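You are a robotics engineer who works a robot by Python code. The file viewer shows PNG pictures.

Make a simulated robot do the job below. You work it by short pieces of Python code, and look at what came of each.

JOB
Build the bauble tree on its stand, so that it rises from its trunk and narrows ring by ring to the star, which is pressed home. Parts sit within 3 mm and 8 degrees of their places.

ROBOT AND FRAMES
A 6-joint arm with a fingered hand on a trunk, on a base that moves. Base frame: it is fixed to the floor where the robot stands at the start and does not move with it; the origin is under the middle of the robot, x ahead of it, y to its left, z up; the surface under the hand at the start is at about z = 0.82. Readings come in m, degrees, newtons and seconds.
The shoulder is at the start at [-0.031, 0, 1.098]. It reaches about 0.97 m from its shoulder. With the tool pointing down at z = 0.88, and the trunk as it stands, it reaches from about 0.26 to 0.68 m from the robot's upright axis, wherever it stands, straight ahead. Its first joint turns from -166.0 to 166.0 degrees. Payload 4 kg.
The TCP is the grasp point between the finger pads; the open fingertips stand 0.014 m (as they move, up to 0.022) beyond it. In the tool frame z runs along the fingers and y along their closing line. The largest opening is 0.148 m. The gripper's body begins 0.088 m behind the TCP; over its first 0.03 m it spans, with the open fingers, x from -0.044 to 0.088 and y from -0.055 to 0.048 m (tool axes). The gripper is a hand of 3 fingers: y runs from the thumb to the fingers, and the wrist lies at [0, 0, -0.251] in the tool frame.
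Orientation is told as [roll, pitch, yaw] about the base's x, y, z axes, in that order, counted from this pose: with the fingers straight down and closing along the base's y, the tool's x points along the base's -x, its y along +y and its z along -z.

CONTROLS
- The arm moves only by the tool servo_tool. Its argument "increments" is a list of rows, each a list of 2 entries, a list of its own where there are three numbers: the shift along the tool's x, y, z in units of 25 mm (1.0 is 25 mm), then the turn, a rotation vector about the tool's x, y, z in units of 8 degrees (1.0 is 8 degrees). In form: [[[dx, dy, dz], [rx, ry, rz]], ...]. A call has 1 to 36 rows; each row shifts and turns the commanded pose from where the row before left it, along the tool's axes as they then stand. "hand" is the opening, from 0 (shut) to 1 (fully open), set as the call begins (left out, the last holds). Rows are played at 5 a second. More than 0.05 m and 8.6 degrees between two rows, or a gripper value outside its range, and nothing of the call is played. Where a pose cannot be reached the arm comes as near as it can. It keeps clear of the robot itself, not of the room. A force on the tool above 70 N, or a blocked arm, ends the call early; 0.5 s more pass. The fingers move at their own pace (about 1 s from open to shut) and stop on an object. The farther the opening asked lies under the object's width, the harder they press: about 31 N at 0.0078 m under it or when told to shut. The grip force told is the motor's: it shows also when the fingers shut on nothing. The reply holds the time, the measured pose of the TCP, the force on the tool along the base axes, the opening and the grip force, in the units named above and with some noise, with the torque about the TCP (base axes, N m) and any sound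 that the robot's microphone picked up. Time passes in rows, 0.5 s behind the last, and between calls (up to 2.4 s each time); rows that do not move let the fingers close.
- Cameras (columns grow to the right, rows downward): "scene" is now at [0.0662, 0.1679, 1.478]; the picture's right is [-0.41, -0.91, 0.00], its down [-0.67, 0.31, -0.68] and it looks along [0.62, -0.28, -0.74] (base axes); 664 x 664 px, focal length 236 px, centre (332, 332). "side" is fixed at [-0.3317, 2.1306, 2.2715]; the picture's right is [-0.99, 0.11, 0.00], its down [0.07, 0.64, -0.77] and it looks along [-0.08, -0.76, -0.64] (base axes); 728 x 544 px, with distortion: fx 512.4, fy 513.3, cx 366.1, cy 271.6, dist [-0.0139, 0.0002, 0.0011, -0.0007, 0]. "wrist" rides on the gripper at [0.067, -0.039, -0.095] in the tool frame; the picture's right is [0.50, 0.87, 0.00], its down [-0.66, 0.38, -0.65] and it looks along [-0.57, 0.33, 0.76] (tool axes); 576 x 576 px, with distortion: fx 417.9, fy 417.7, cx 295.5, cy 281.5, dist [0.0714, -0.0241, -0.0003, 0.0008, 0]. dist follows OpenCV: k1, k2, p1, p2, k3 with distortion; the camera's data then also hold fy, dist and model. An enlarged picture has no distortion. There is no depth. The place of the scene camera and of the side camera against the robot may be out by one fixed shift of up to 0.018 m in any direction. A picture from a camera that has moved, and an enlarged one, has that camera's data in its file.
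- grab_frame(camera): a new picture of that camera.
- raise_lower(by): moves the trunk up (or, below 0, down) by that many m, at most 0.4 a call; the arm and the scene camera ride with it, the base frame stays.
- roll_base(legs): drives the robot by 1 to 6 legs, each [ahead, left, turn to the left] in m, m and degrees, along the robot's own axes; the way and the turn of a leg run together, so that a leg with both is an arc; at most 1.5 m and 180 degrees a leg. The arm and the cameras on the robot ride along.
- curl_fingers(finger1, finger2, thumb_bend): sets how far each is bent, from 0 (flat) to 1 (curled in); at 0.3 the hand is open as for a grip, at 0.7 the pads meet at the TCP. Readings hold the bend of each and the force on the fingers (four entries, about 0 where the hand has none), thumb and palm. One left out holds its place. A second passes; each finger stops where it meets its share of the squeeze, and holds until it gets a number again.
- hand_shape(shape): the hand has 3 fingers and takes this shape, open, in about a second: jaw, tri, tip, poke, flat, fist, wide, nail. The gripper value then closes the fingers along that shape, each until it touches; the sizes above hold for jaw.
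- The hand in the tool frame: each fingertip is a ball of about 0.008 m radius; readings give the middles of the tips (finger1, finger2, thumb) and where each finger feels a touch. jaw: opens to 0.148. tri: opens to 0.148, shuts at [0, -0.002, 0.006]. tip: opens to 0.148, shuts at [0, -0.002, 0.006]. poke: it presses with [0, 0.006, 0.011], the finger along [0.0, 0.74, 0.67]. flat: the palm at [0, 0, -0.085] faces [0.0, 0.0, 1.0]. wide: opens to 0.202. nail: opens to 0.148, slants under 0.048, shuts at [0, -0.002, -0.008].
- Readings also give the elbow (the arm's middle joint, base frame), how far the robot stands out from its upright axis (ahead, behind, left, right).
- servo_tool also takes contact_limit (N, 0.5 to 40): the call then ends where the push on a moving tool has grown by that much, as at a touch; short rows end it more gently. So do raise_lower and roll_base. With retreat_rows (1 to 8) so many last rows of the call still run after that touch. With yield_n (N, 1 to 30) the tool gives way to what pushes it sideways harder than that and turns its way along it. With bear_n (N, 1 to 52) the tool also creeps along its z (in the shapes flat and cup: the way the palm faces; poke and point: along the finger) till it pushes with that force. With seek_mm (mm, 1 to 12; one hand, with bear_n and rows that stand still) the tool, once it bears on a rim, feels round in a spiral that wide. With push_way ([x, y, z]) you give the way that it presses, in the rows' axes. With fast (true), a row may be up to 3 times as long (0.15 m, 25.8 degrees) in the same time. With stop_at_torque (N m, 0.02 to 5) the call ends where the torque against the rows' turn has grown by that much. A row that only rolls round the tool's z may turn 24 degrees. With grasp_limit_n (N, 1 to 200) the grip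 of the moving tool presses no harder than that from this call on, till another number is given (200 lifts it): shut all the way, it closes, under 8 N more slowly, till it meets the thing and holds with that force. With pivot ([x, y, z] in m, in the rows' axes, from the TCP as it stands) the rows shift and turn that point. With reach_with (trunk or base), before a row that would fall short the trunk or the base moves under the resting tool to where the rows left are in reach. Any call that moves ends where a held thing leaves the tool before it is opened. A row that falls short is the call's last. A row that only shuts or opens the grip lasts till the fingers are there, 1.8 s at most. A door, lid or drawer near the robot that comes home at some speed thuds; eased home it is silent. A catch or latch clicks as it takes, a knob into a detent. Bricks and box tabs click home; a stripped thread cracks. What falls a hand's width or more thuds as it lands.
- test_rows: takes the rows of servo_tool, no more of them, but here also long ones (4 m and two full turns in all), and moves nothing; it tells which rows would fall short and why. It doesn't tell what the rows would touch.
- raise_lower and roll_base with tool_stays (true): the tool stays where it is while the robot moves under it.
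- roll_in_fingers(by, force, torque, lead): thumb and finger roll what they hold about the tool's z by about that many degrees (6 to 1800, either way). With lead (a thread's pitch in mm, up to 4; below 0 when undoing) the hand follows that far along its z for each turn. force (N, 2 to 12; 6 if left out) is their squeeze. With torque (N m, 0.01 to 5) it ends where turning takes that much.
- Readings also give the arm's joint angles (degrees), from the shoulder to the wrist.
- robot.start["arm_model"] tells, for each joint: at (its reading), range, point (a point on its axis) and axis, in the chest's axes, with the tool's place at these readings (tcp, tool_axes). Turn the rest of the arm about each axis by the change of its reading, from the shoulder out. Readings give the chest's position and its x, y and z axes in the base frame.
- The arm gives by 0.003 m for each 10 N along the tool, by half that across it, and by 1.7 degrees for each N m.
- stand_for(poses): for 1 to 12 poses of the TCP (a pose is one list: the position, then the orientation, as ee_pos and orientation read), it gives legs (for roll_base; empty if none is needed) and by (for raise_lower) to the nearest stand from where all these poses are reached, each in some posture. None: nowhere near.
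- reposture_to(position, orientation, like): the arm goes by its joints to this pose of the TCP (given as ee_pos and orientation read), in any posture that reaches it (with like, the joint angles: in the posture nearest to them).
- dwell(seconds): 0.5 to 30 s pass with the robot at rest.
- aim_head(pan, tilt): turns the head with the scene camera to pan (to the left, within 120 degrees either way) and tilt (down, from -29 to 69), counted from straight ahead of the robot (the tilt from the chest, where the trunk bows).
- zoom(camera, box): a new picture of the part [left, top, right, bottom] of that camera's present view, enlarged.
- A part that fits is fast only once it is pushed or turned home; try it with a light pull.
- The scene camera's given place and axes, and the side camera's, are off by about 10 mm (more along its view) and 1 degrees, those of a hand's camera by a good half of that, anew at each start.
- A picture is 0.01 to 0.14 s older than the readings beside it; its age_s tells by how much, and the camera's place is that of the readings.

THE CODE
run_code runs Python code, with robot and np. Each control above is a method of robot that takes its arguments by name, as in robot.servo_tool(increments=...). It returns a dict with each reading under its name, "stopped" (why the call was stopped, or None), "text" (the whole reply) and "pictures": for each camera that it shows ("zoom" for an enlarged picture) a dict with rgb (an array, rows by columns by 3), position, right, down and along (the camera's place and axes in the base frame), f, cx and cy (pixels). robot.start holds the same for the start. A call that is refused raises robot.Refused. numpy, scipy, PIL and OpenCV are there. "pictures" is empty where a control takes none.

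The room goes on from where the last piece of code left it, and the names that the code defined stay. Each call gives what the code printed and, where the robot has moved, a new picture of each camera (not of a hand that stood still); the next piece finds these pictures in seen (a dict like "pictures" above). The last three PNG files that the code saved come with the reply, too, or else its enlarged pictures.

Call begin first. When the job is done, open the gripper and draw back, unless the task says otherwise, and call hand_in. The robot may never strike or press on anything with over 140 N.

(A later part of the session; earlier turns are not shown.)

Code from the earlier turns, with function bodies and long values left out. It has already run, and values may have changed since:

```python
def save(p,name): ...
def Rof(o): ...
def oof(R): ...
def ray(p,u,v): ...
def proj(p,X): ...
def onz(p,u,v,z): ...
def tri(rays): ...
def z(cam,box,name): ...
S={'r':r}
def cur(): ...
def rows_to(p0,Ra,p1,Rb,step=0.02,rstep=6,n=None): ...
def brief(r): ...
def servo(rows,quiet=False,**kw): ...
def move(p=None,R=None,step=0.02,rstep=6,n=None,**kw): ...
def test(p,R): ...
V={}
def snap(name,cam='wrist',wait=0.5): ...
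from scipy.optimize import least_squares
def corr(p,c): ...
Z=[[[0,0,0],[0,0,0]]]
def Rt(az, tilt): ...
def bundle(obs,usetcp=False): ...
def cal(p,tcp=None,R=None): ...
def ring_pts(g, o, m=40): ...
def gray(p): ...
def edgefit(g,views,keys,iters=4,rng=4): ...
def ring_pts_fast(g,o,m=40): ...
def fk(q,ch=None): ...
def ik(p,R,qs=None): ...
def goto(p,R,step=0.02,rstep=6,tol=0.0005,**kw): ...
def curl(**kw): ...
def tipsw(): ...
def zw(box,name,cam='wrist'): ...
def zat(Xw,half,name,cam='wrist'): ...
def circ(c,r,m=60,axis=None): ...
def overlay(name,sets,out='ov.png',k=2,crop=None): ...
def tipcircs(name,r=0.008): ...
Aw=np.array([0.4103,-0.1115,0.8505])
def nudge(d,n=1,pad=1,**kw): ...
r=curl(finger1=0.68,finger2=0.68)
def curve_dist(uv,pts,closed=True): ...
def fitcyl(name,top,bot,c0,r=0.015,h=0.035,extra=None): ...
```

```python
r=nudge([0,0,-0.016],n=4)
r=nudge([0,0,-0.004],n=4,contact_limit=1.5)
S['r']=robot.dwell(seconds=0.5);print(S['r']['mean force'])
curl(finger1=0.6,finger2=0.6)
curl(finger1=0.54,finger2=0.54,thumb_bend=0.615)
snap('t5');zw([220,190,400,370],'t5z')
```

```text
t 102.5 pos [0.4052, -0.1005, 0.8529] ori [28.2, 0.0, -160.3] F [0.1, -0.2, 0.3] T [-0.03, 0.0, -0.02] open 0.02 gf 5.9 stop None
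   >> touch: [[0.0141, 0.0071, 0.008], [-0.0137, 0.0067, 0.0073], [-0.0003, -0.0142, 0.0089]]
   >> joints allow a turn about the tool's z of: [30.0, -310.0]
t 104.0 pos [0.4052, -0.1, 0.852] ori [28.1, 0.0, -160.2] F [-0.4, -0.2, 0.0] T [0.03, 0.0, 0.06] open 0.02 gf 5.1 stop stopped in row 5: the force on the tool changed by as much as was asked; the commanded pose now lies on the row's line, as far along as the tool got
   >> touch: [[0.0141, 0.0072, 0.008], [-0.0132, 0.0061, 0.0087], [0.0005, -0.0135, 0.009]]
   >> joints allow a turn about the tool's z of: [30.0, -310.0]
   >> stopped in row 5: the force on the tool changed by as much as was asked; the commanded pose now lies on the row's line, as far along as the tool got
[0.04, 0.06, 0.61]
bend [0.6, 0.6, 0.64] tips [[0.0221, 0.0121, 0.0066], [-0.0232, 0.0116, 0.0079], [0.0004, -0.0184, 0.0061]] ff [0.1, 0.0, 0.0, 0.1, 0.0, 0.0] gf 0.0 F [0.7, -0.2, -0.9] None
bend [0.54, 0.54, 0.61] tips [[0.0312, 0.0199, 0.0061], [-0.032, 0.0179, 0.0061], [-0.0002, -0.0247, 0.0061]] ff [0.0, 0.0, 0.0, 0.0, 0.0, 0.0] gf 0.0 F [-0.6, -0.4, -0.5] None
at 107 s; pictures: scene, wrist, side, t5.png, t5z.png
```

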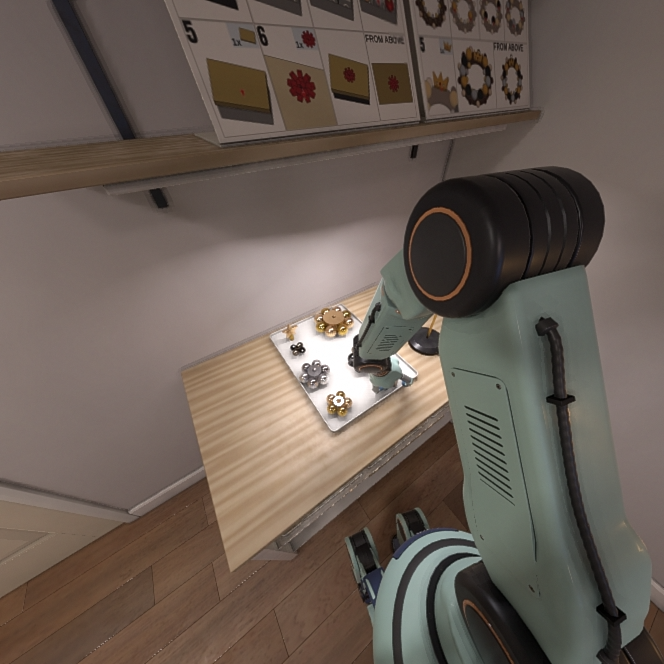

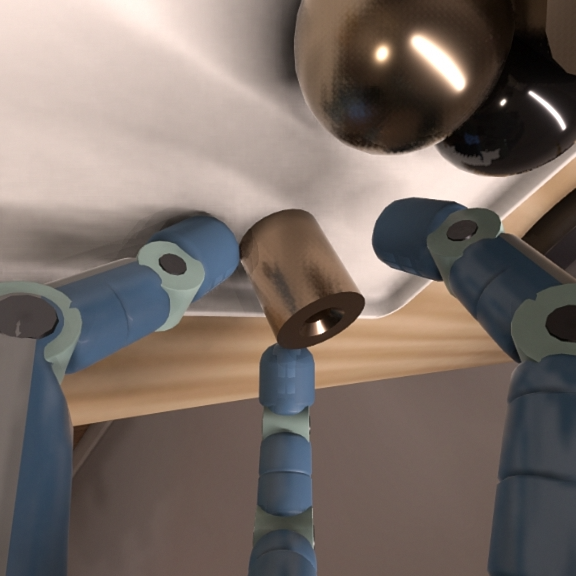

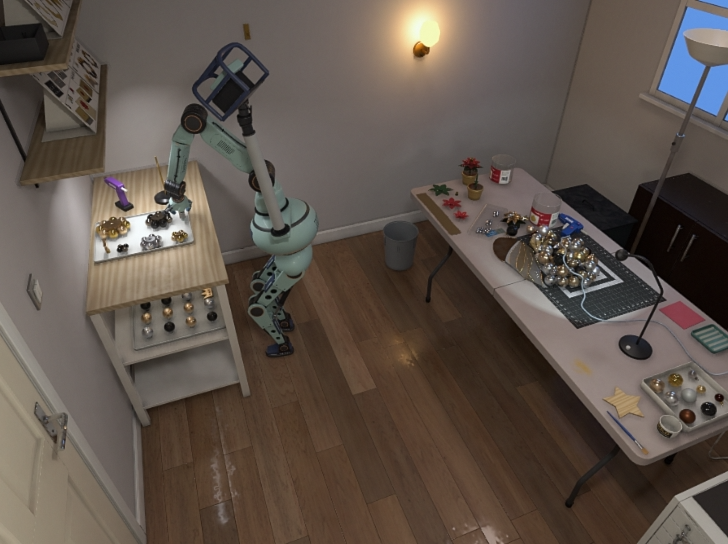

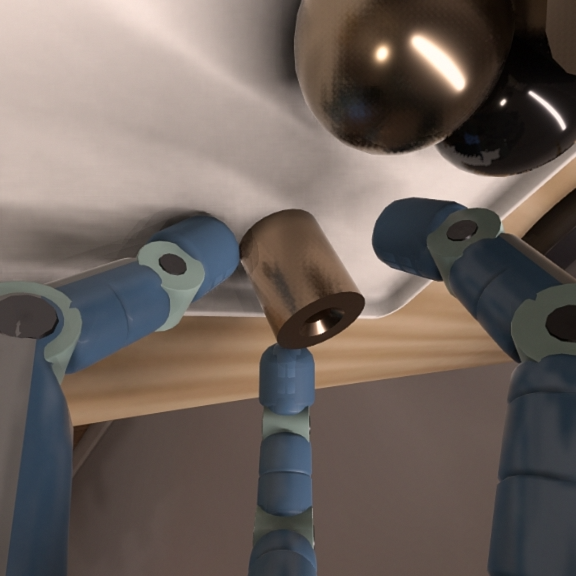

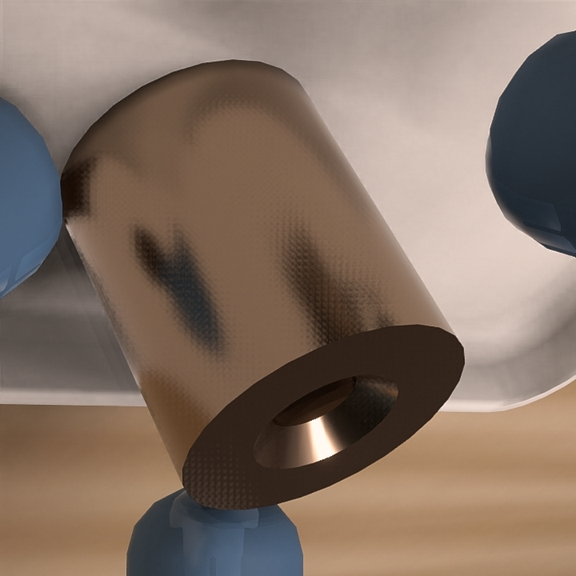

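```python
ct,at=fitcyl('t5z',[(182,472),(192,500),(215,508),(260,506),(330,486),(400,450),(450,398),(464,360),(452,334),(410,324),(340,340),(270,373),(210,420)],[(62,185),(75,145),(115,104),(170,72),(230,60),(275,66),(297,80)],[0.41,-0.11,0.859])
p,R=cur();top=p+R@ct
Rg=Rt(-70,34);At=np.array([-0.001,0.0135,0.008]);Aw=top+[0,0,-0.0095]
tgt=Aw-Rg@At;print(p,tgt,'thumb z',(tgt+Rg@[0,-0.018,0.006])[2], 'floor',top[2]-0.035)
nudge([0,0,0.008],n=2,quiet=True)
goto(tgt+[0,0,0.008],Rg,step=0.004,rstep=2)
curl(thumb_bend=0.655)
r=move(tgt,Rg,step=0.002,contact_limit=2.5)
snap('t6');zw([220,190,400,370],'t6z');print(S['r']['finger forces'],tipsw())
```

```text
top [ 0.407  -0.1104  0.8605] axis [-0.0052  0.0008  1.    ] lean 0.3034118612075881 rms 1.1668146537204387 sd [0.0001 0.0001 0.0001 0.0023 0.0025]
tool top [-0.0018  0.0133 -0.0027] axis [-0.0081  0.4703 -0.8825] tilt 28.053433469320154
[ 0.4052 -0.1     0.8518] [ 0.4026 -0.0953  0.8501] thumb z 0.8350240710517927 floor 0.825480572366011
t 110.3 pos [0.4021, -0.096, 0.8586] ori [34.0, 0.0, -159.8] F [0.3, -0.4, 0.0] T [0.02, -0.02, -0.03] open 0.0392 gf 0.1 stop None
   >> joints allow a turn about the tool's z of: [20.0, -320.0]
bend [0.54, 0.54, 0.65] tips [[0.0312, 0.0199, 0.0061], [-0.0328, 0.0192, 0.0056], [-0.0002, -0.0174, 0.0062]] ff [0.0, 0.0, 0.1, 0.1, 0.1, 0.1] gf 0.1 F [0.0, 0.5, 0.6] None
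t 112.7 pos [0.4028, -0.0949, 0.8501] ori [34.0, 0.0, -160.2] F [0.1, -0.9, 0.6] T [0.04, -0.04, 0.03] open 0.0329 gf 0.0 stop None
   >> joints allow a turn about the tool's z of: [20.0, -320.0]
[0.0, 0.0, 0.0, 0.0, 0.1, 0.0] [[ 0.439  -0.1031  0.8563]
 [ 0.3785 -0.1239  0.8563]
 [ 0.399  -0.0847  0.8353]]
at 113 s; pictures: scene, wrist, side, ov.png, t6.png, t6z.png
```

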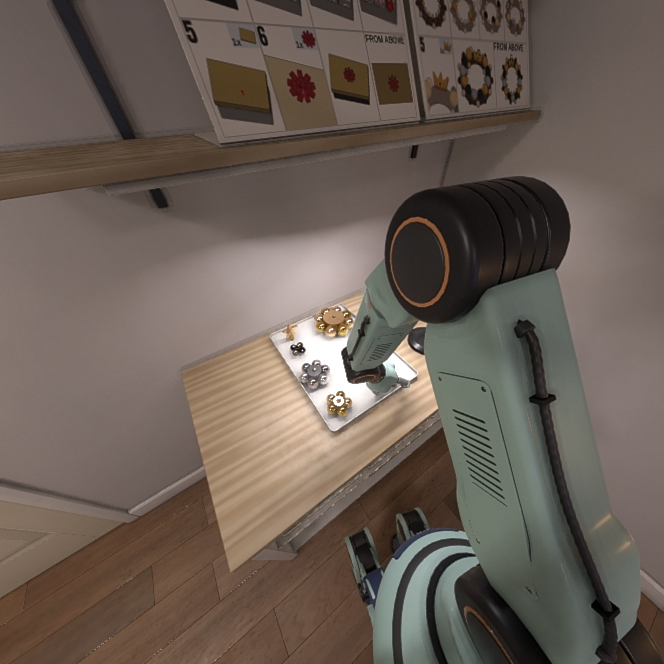

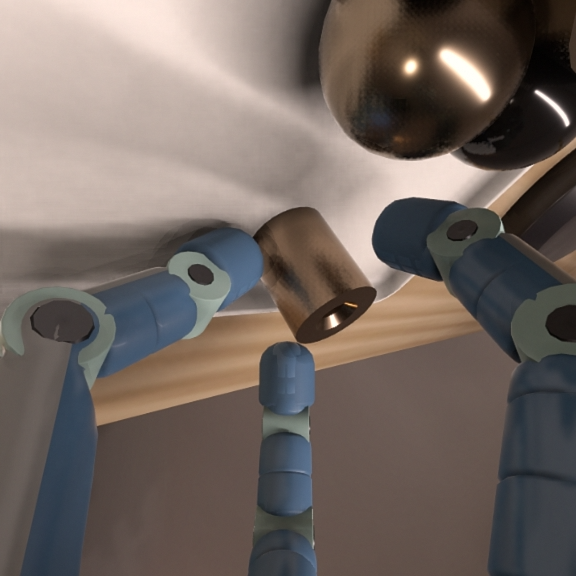

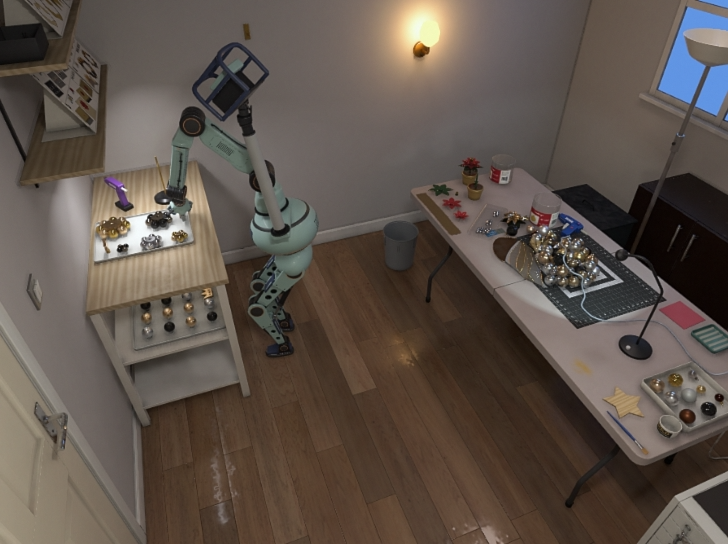

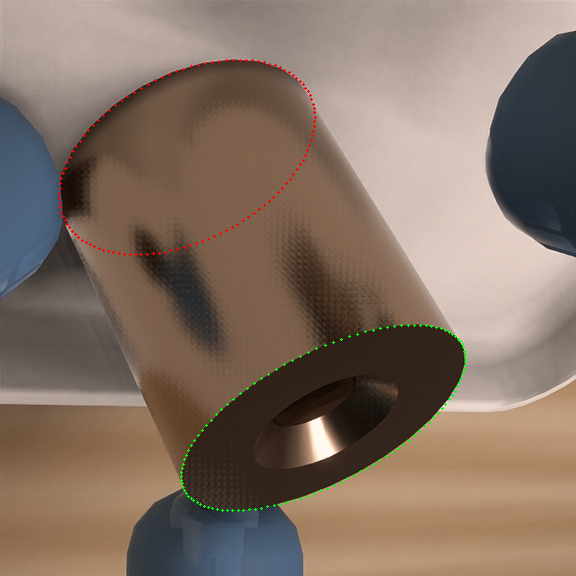

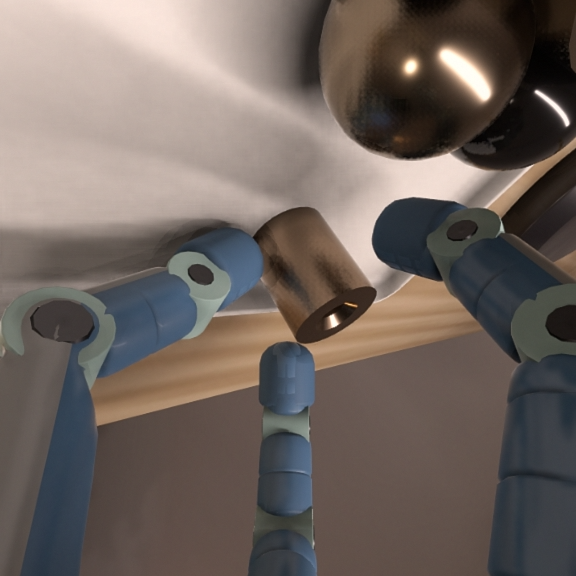

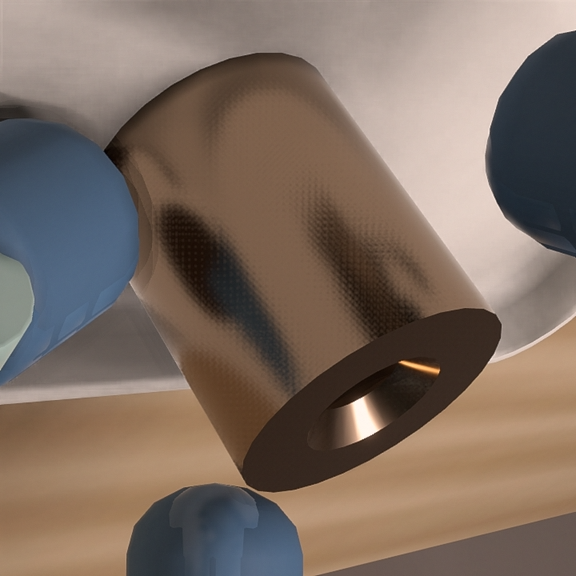

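```python
servo(Z,grasp_limit_n=10,quiet=True)
r=curl(finger1=0.59,finger2=0.59)
r=curl(finger1=0.68,finger2=0.68)
S['r']=robot.dwell(seconds=1);print(S['r']['mean force'],S['r']['finger forces'])
nudge([0,0,0.02],n=4)
S['r']=robot.dwell(seconds=1);print(S['r']['mean force'],S['r']['finger forces'],S['r']['fingertips'],S['r'].get('touch'))
snap('t7');zw([220,190,400,370],'t7z')
```

```text
bend [0.59, 0.59, 0.65] tips [[0.0247, 0.0137, 0.0066], [-0.0242, 0.0147, 0.0058], [-0.0002, -0.0174, 0.0062]] ff [0.1, 0.1, 0.1, 0.1, 0.1, 0.0] gf 0.2 F [0.2, -0.5, 0.2] None
bend [0.61, 0.61, 0.65] tips [[0.0199, 0.0118, 0.0091], [-0.02, 0.0114, 0.009], [-0.0002, -0.0174, 0.0062]] ff [2.3, 2.3, 0.0, 0.1, 0.0, 0.0] gf 2.4 F [0.1, 0.2, 0.7] None
[0.13, 0.72, 0.78] [2.5, 2.2, 0.0, 0.0, 0.0, 0.0]
t 117.7 pos [0.4029, -0.0949, 0.8595] ori [34.0, 0.0, -160.3] F [-0.2, -0.1, -0.6] T [0.0, 0.01, 0.01] open 0.017 gf 0.2 stop stopped in row 4: the held thing left the tool; the commanded pose is now the measured one
   >> joints allow a turn about the tool's z of: [20.0, -320.0]
   >> stopped in row 4: the held thing left the tool; the commanded pose is now the measured one
[-0.13, -0.32, -0.04] [0.0, 0.0, 0.0, 0.0, 0.1, 0.0] [[0.0162, 0.0115, 0.008], [-0.0153, 0.0101, 0.0082], [-0.0002, -0.0174, 0.0062]] None
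at 119 s; pictures: scene, wrist, side, t7.png, t7z.png
```

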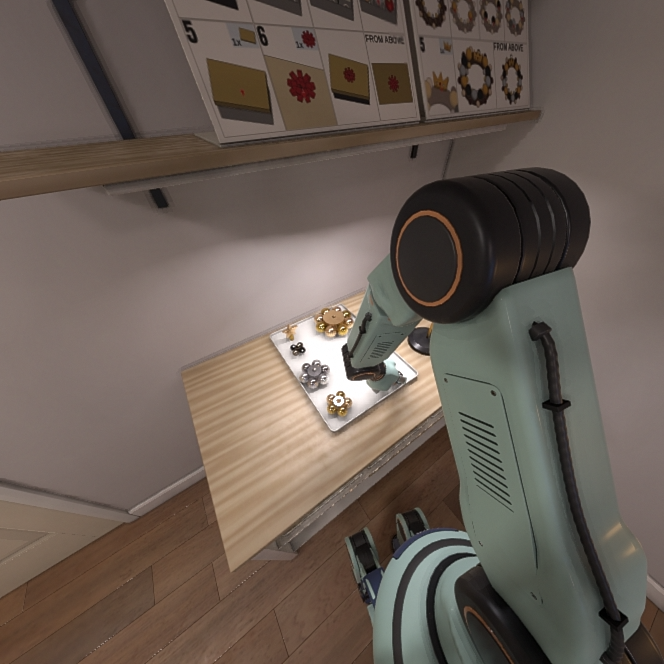

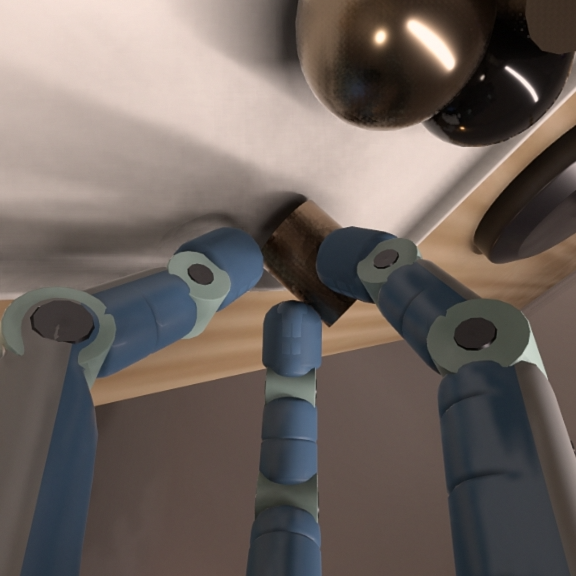

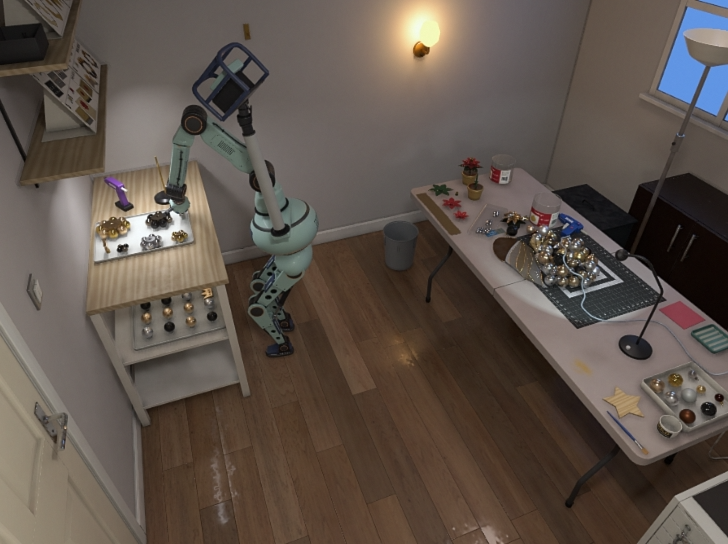

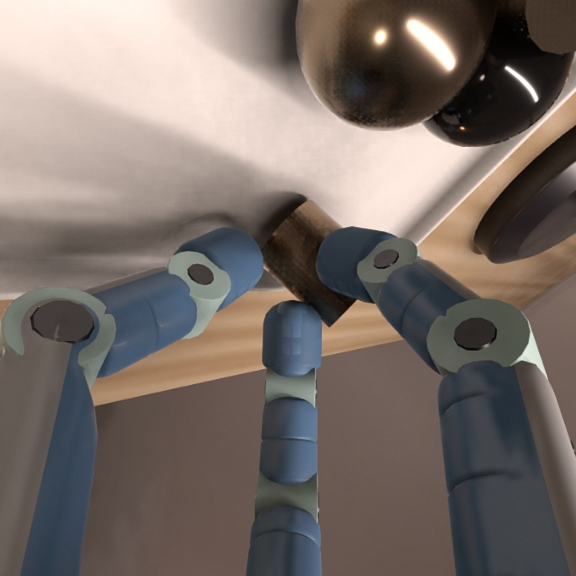

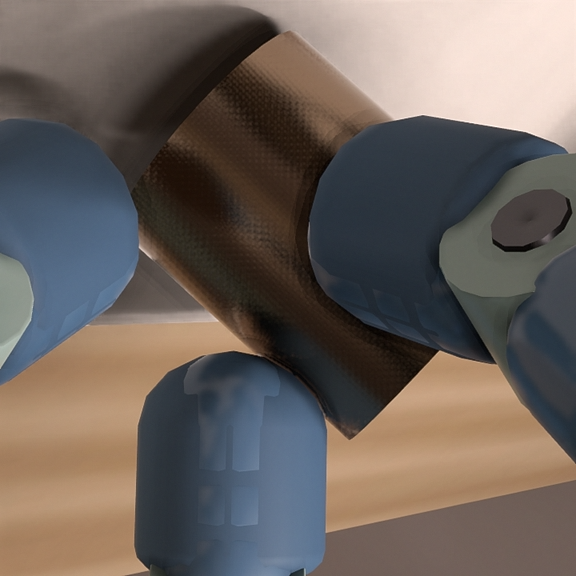

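```python
zat([0.41,-0.115,0.845],28,'t7s','scene'); zat([0.41,-0.115,0.845],22,'t7d','side')
q=cal(V['t7z'])
def rs(x):
    a=np.array([x[3],x[4],1.]);a/=np.linalg.norm(a)
    return curve_dist(proj(q,circ(x[:3]-a*0.035,.015,120,a)),[(290,31),(240,64),(190,112),(150,165),(135,200)])+curve_dist(proj(q,circ(x[:3],.015,120,a)),[(350,438),(385,408),(436,352)])+[ (x[2]-a[2]*0.035-0.015*np.sqrt(1-a[2]**2)-0.8255)*1000]
s=least_squares(rs,[0.41,-0.125,0.86,0.1,-0.4],x_scale=[.001]*3+[.02]*2);print(s.x,s.fun)
a=np.array([s.x[3],s.x[4],1.]);a/=np.linalg.norm(a);print(a,np.degrees(np.arccos(a[2])),s.x[:3]-a*.035,tipsw())
overlay('t7z',[circ(s.x[:3],.015,120,a),circ(s.x[:3]-a*.035,.015,120,a)],k=1)
```

```text
[ 0.4127 -0.114   0.8697  0.0745 -0.6091] [-0.1647  2.2179  2.4696 -5.41   -1.7816 -4.4245  4.1164  2.04    6.5034]
[ 0.0635 -0.5192  0.8523] 31.536248644525617 [ 0.4105 -0.0958  0.8398] [[ 0.4227 -0.1026  0.8593]
 [ 0.3927 -0.1123  0.8583]
 [ 0.3988 -0.0847  0.8446]]
at 119 s; pictures: t7s.png, t7d.png, ov.png
```

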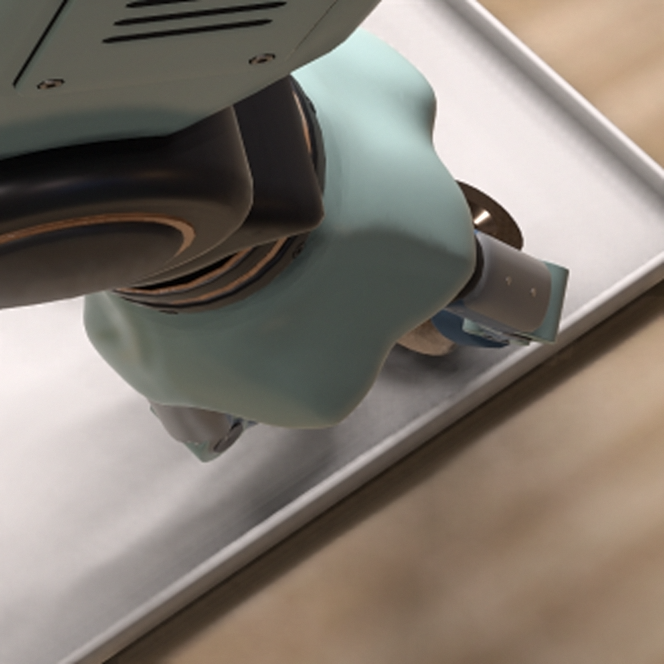

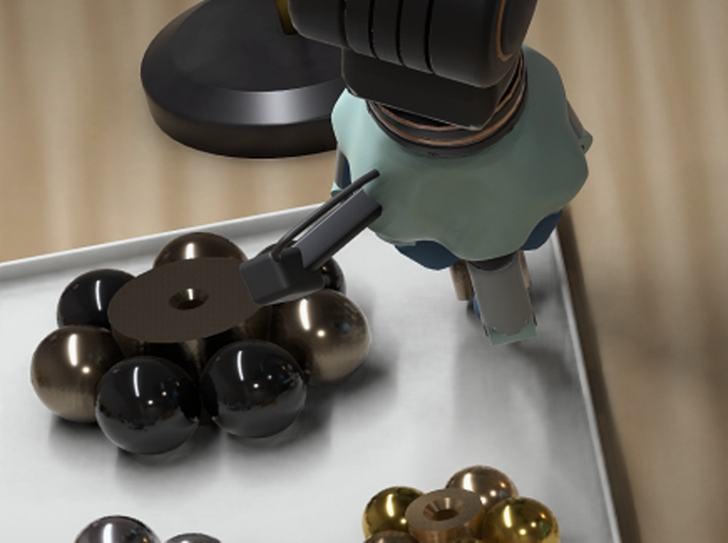

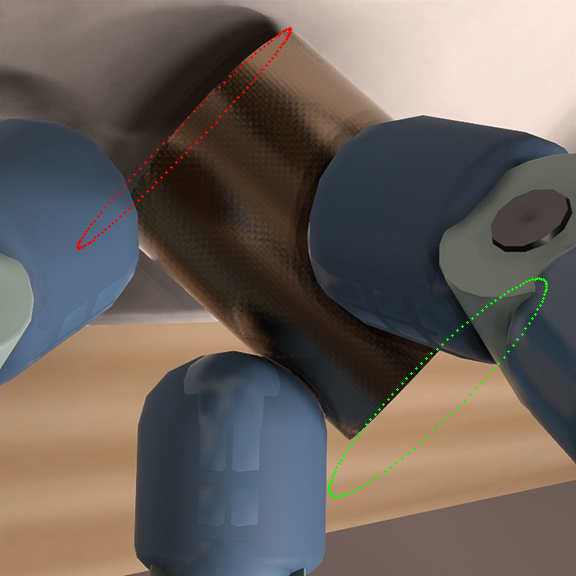

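```python
print(S['r']['bend'])
for b in [0.62,0.605,0.59,0.56]:
    curl(finger1=b,finger2=b)
    if b==0.605: snap('t8')
snap('t9');zw([220,170,420,370],'t9z')
```

```text
[0.64, 0.63, 0.65]
bend [0.62, 0.61, 0.65] tips [[0.0201, 0.0121, 0.0069], [-0.0196, 0.0107, 0.0071], [-0.0002, -0.0174, 0.0062]] ff [0.1, 0.0, 0.0, 0.0, 0.0, 0.1] gf 0.0 F [0.0, 1.1, 0.3] None
bend [0.6, 0.6, 0.65] tips [[0.0233, 0.0134, 0.0061], [-0.0223, 0.0123, 0.0072], [-0.0002, -0.0174, 0.0062]] ff [0.1, 0.0, 0.1, 0.0, 0.1, 0.1] gf 0.0 F [0.2, -0.2, -0.5] None
bend [0.59, 0.59, 0.65] tips [[0.026, 0.014, 0.0056], [-0.0238, 0.0135, 0.0071], [-0.0002, -0.0174, 0.0062]] ff [0.0, 0.0, 0.1, 0.1, 0.0, 0.1] gf 0.1 F [-0.1, 0.1, 0.6] None
bend [0.56, 0.56, 0.65] tips [[0.0292, 0.0161, 0.0067], [-0.0297, 0.0168, 0.0055], [-0.0002, -0.0174, 0.0062]] ff [0.0, 0.0, 0.0, 0.1, 0.0, 0.1] gf 0.1 F [0.1, 0.0, 0.3] None
at 124 s; pictures: scene, wrist, side, t8.png, t9.png, t9z.png
```

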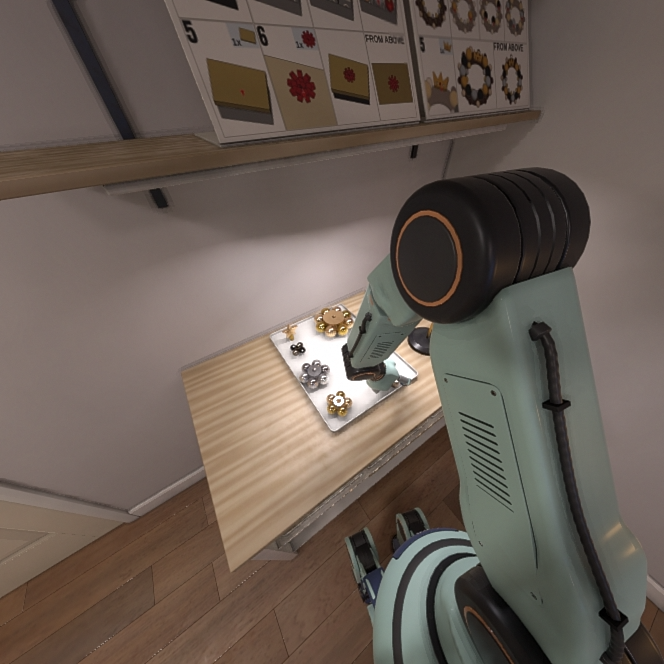

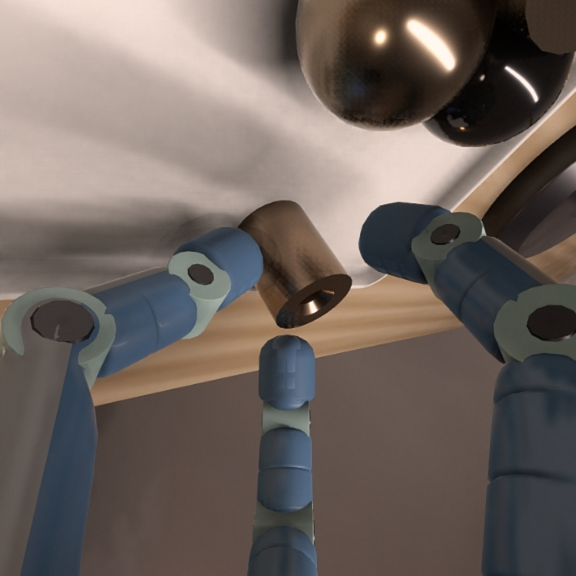

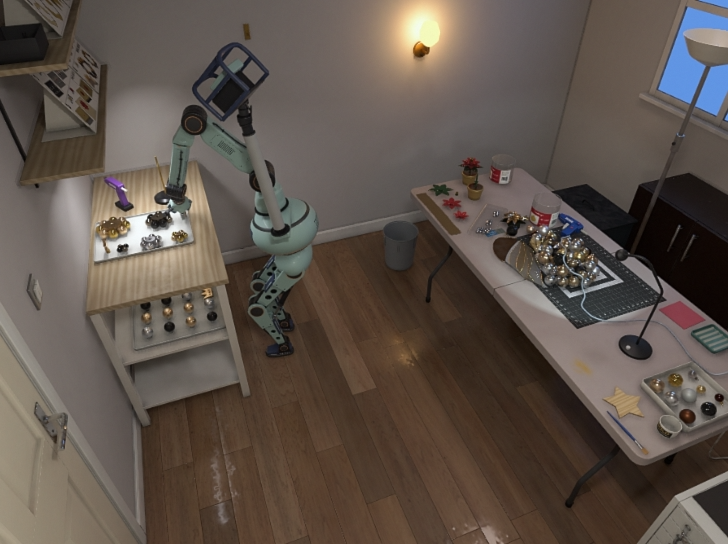

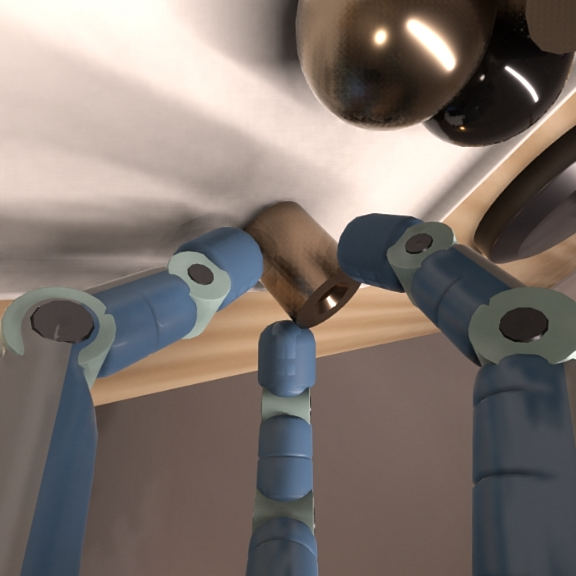

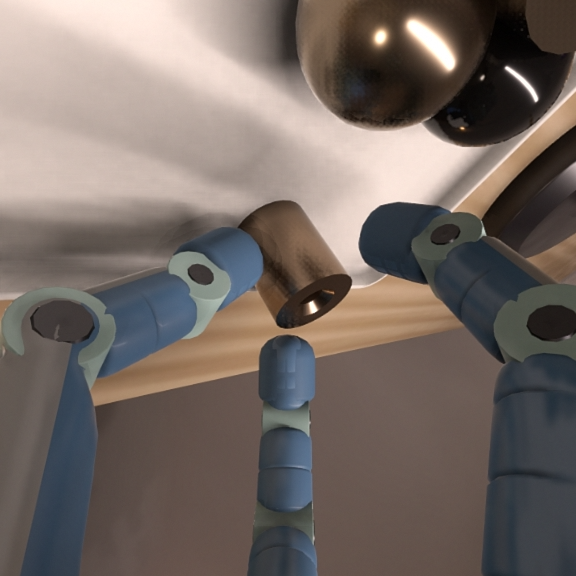

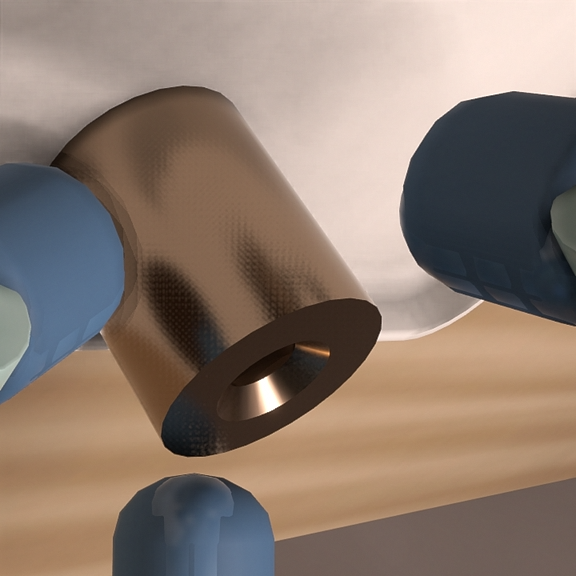

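```python
ct,at=fitcyl('t9z',[(161,432),(168,452),(190,457),(240,446),(300,416),(355,369),(381,325),(372,304),(345,299),(290,314),(230,347),(180,392)],[(52,163),(80,130),(130,101),(185,86),(220,92)],[0.405,-0.108,0.86])
p,R=cur();top=p+R@ct
At=np.array([-0.001,0.0085,0.008]);Aw=top+[0,0,-0.0105]
tgt=Aw-Rg@At;print(p,tgt,'thumb z',(tgt+Rg@[0,-0.018,0.006])[2], 'floor',top[2]-0.035)
r=move(tgt,Rg,step=0.002,contact_limit=2.5)
snap('t10');zw([220,190,400,370],'t10z');print(S['r']['finger forces'],tipsw())
overlay('t10z',[circ(top,.015,120),circ(top-[0,0,.035],.015,120)],k=1)
```

```text
top [ 0.402  -0.115   0.8579] axis [-0.0071 -0.0115  0.9999] lean 0.7749726635857094 rms 0.6583997197560353 sd [0.0001 0.0002 0.0001 0.0034 0.0034]
tool top [-0.0074  0.0145  0.0118] axis [-0.0106  0.5661 -0.8242] tilt 34.484235703475896
[ 0.4027 -0.0949  0.8595] [ 0.399  -0.1038  0.8492] thumb z 0.8342026335190847 floor 0.8228631703159494
t 126.5 pos [0.3999, -0.1035, 0.8504] ori [34.0, -0.1, -159.9] F [-0.4, -0.1, -0.8] T [0.04, -0.01, -0.01] open 0.0294 gf 0.1 stop None
   >> joints allow a turn about the tool's z of: [20.0, -320.0]
[0.1, 0.1, 0.0, 0.0, 0.0, 0.1] [[ 0.4333 -0.1092  0.8537]
 [ 0.378  -0.1294  0.8552]
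 [ 0.396  -0.093   0.8354]]
at 127 s; pictures: scene, wrist, side, t10.png, t10z.png, ov.png
```

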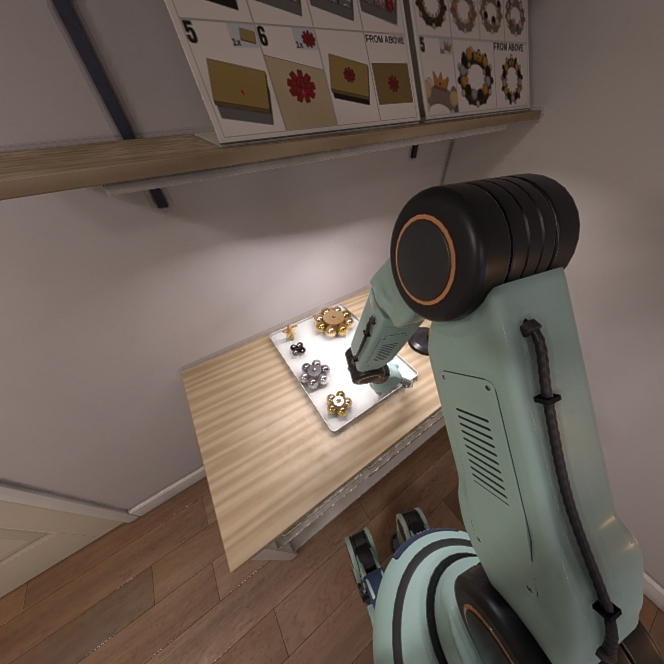

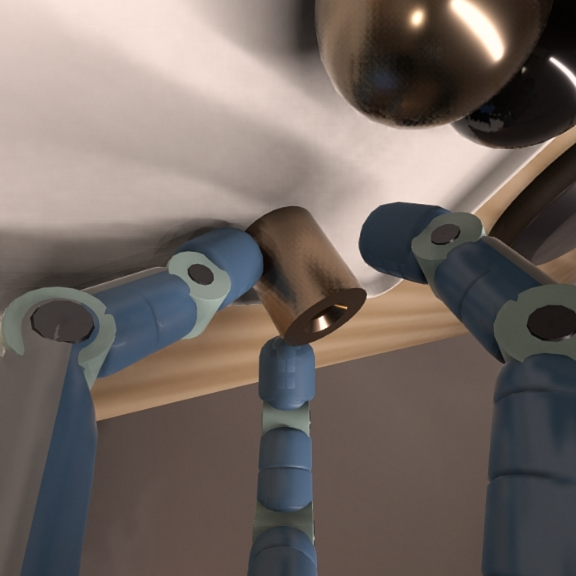

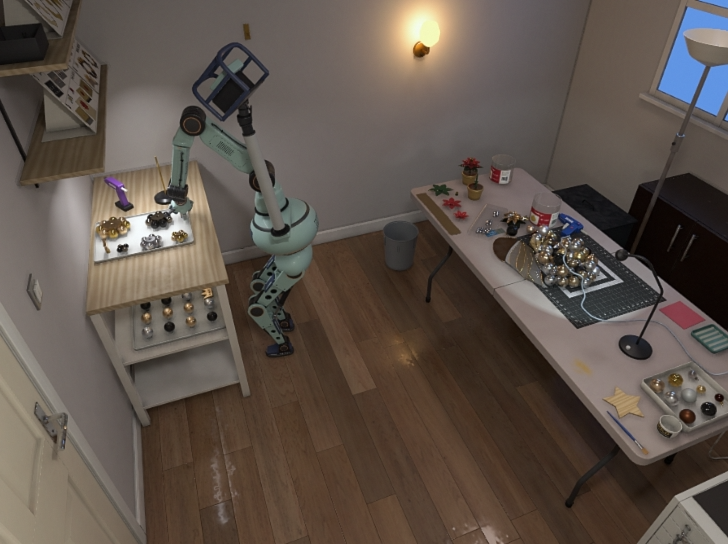

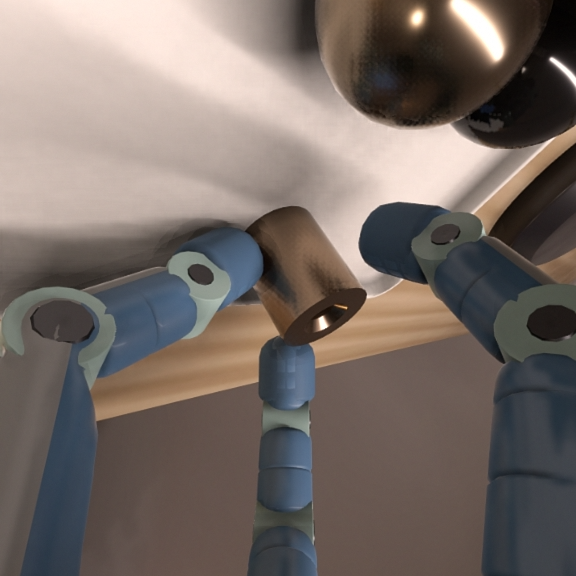

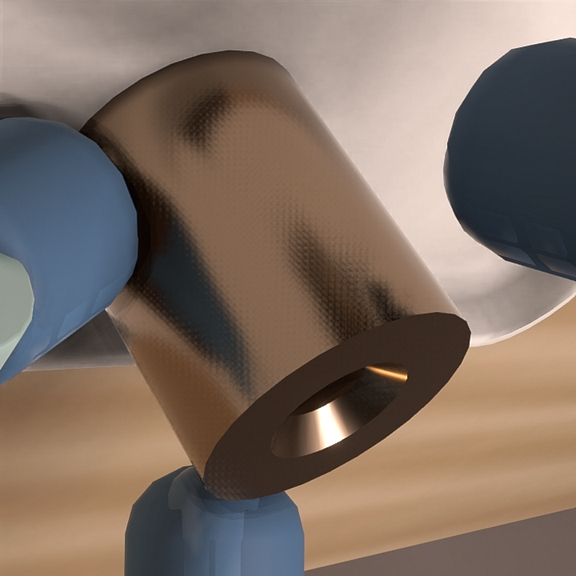

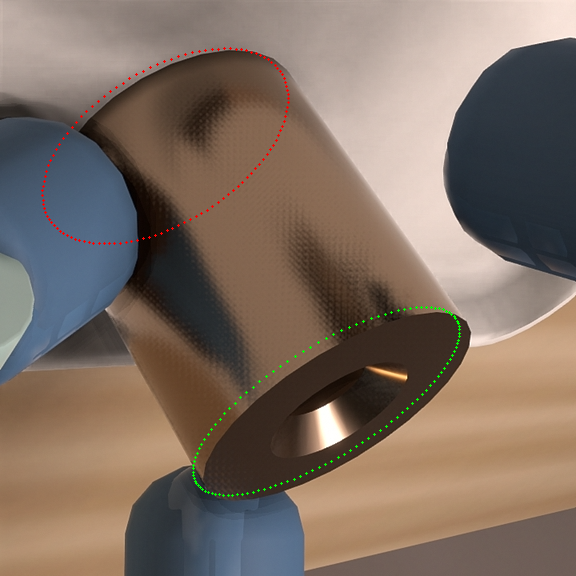

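```python
ct,at=fitcyl('t10z',[(203,478),(210,494),(235,500),(285,490),(350,462),(420,410),(465,355),(470,330),(455,315),(430,313),(370,330),(300,366),(240,412)],[(82,130),(110,102),(160,69),(225,50),(262,55)],top)
servo(Z,grasp_limit_n=14,quiet=True)
r=curl(finger1=0.59,finger2=0.59)
r=curl(finger1=0.68,finger2=0.68)
S['r']=robot.dwell(seconds=1);print(S['r']['mean force'],S['r']['finger forces'],S['r'].get('touch'))
snap('t11');zw([220,190,400,370],'t11z')
```

```text
top [ 0.4026 -0.1148  0.8591] axis [-0.0048  0.0007  1.    ] lean 0.2799539384679071 rms 0.7403364033518592 sd [0.0001 0.0002 0.0001 0.0029 0.0029]
tool top [-0.0015  0.0147 -0.0007] axis [-0.006   0.5572 -0.8303] tilt 33.86610682437936
bend [0.59, 0.59, 0.65] tips [[0.0248, 0.0146, 0.0059], [-0.0248, 0.015, 0.0068], [-0.0002, -0.0174, 0.0062]] ff [0.1, 0.0, 0.0, 0.1, 0.0, 0.0] gf 0.0 F [-0.9, 0.0, -0.1] None
bend [0.61, 0.61, 0.65] tips [[0.02, 0.0105, 0.0098], [-0.0191, 0.0099, 0.0101], [-0.0002, -0.0174, 0.0062]] ff [3.4, 3.1, 0.0, 0.0, 0.1, 0.0] gf 3.4 F [-0.4, -0.2, 1.6] None
[0.16, -0.15, 2.25] [3.6, 3.6, 0.0, 0.0, 0.0, 0.0] [[0.0143, 0.0102, 0.0103], [-0.0147, 0.0098, 0.0098], None]
at 131 s; pictures: scene, wrist, side, ov.png, t11.png, t11z.png
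```

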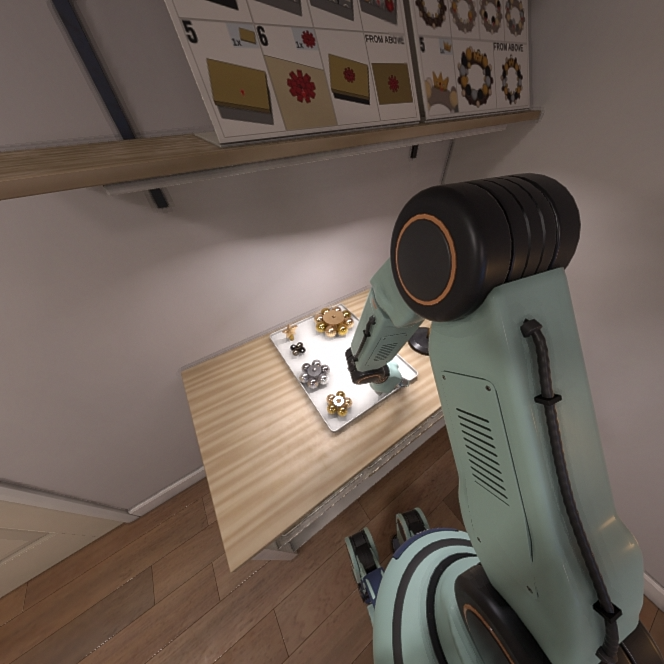

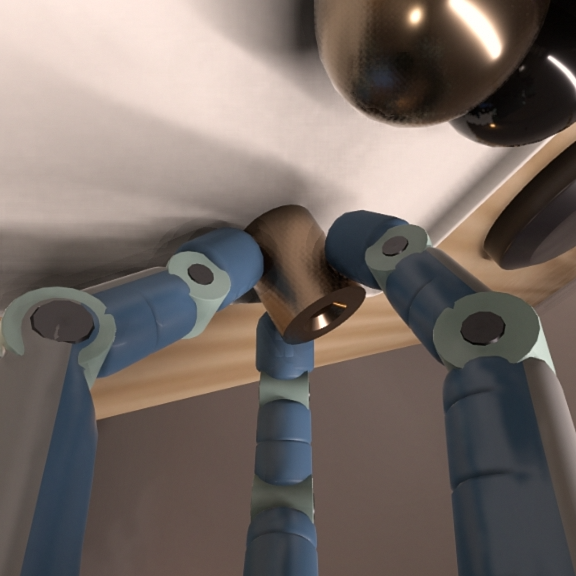

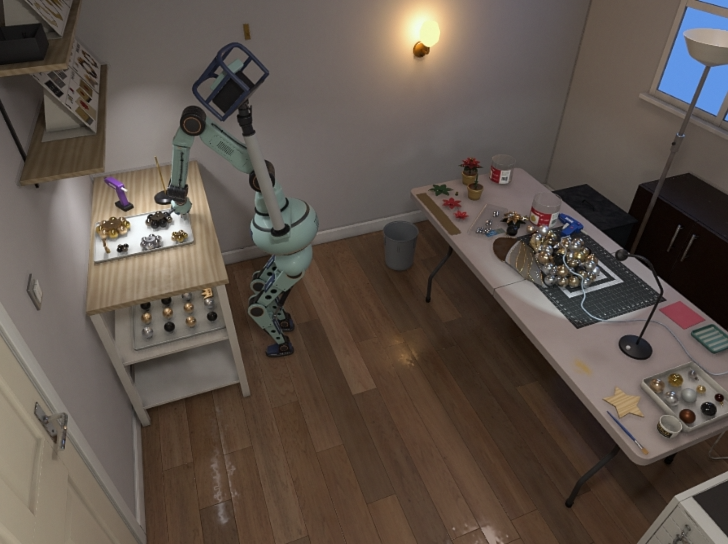

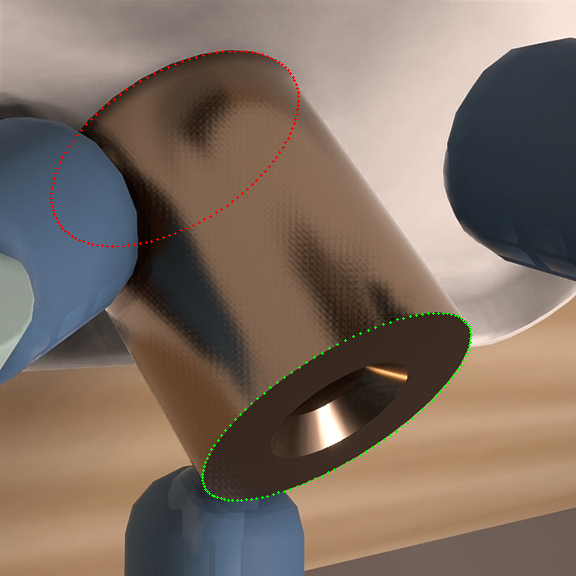

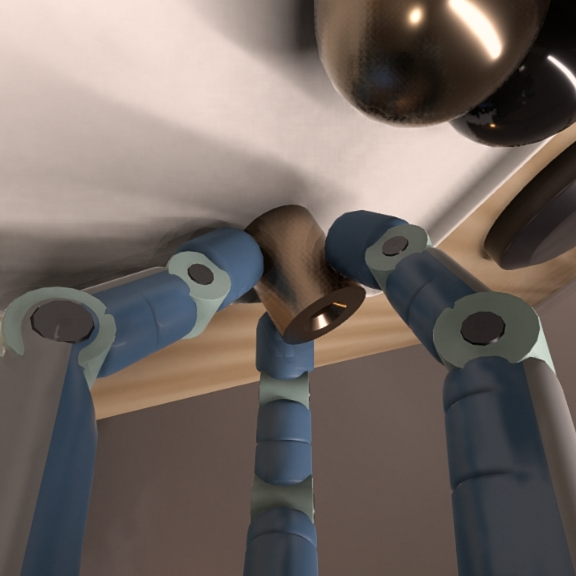

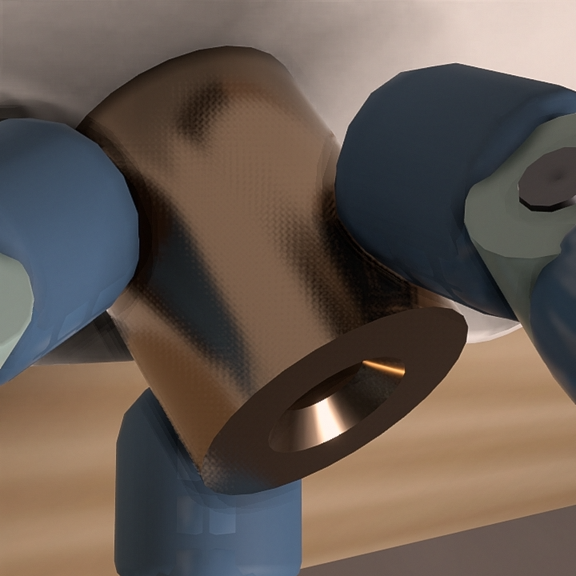

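```python
curl(finger1=0.6,finger2=0.6)
curl(finger1=0.57,finger2=0.57,thumb_bend=0.645)
fw=np.array([np.cos(np.radians(-70)),np.sin(np.radians(-70)),0])
nudge(fw*0.0035+[0,0,0.001],n=2)
r=curl(finger1=0.59,finger2=0.59)
r=curl(finger1=0.68,finger2=0.68)
S['r']=robot.dwell(seconds=1);print(S['r']['mean force'],S['r']['finger forces'],S['r'].get('touch'))
snap('t11');zw([220,190,400,370],'t11z')
```

```text
bend [0.6, 0.61, 0.65] tips [[0.0206, 0.0103, 0.0097], [-0.0191, 0.0099, 0.0101], [-0.0002, -0.0174, 0.0062]] ff [1.4, 1.4, 0.0, 0.1, 0.0, 0.1] gf 2.1 F [-0.2, 0.0, 0.4] None
bend [0.55, 0.56, 0.64] tips [[0.0306, 0.0171, 0.007], [-0.029, 0.017, 0.0066], [0.0005, -0.0188, 0.006]] ff [0.0, 0.0, 0.0, 0.0, 0.0, 0.0] gf 0.1 F [-0.4, 0.6, -0.5] None
t 133.8 pos [0.4012, -0.1075, 0.8517] ori [34.0, 0.0, -159.7] F [0.9, 1.0, -0.7] T [0.01, -0.03, 0.01] open 0.0314 gf 0.0 stop None
   >> joints allow a turn about the tool's z of: [20.0, -320.0]
bend [0.59, 0.59, 0.64] tips [[0.0258, 0.0137, 0.0055], [-0.0241, 0.0143, 0.0064], [0.0005, -0.0188, 0.006]] ff [0.0, 0.0, 0.1, 0.0, 0.1, 0.0] gf 0.0 F [-0.7, 0.5, 0.3] None
bend [0.6, 0.61, 0.64] tips [[0.0209, 0.0101, 0.0103], [-0.02, 0.0111, 0.0092], [0.0005, -0.0188, 0.006]] ff [2.9, 3.1, 0.1, 0.1, 0.1, 0.1] gf 3.1 F [-0.7, 1.2, 1.3] None
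[-0.05, 0.3, 2.11] [3.1, 3.1, 0.1, 0.0, 0.0, 0.1] [[0.0141, 0.0111, 0.0093], [-0.0134, 0.0114, 0.0099], None]
at 137 s; pictures: scene, wrist, side, t11.png, t11z.png
```

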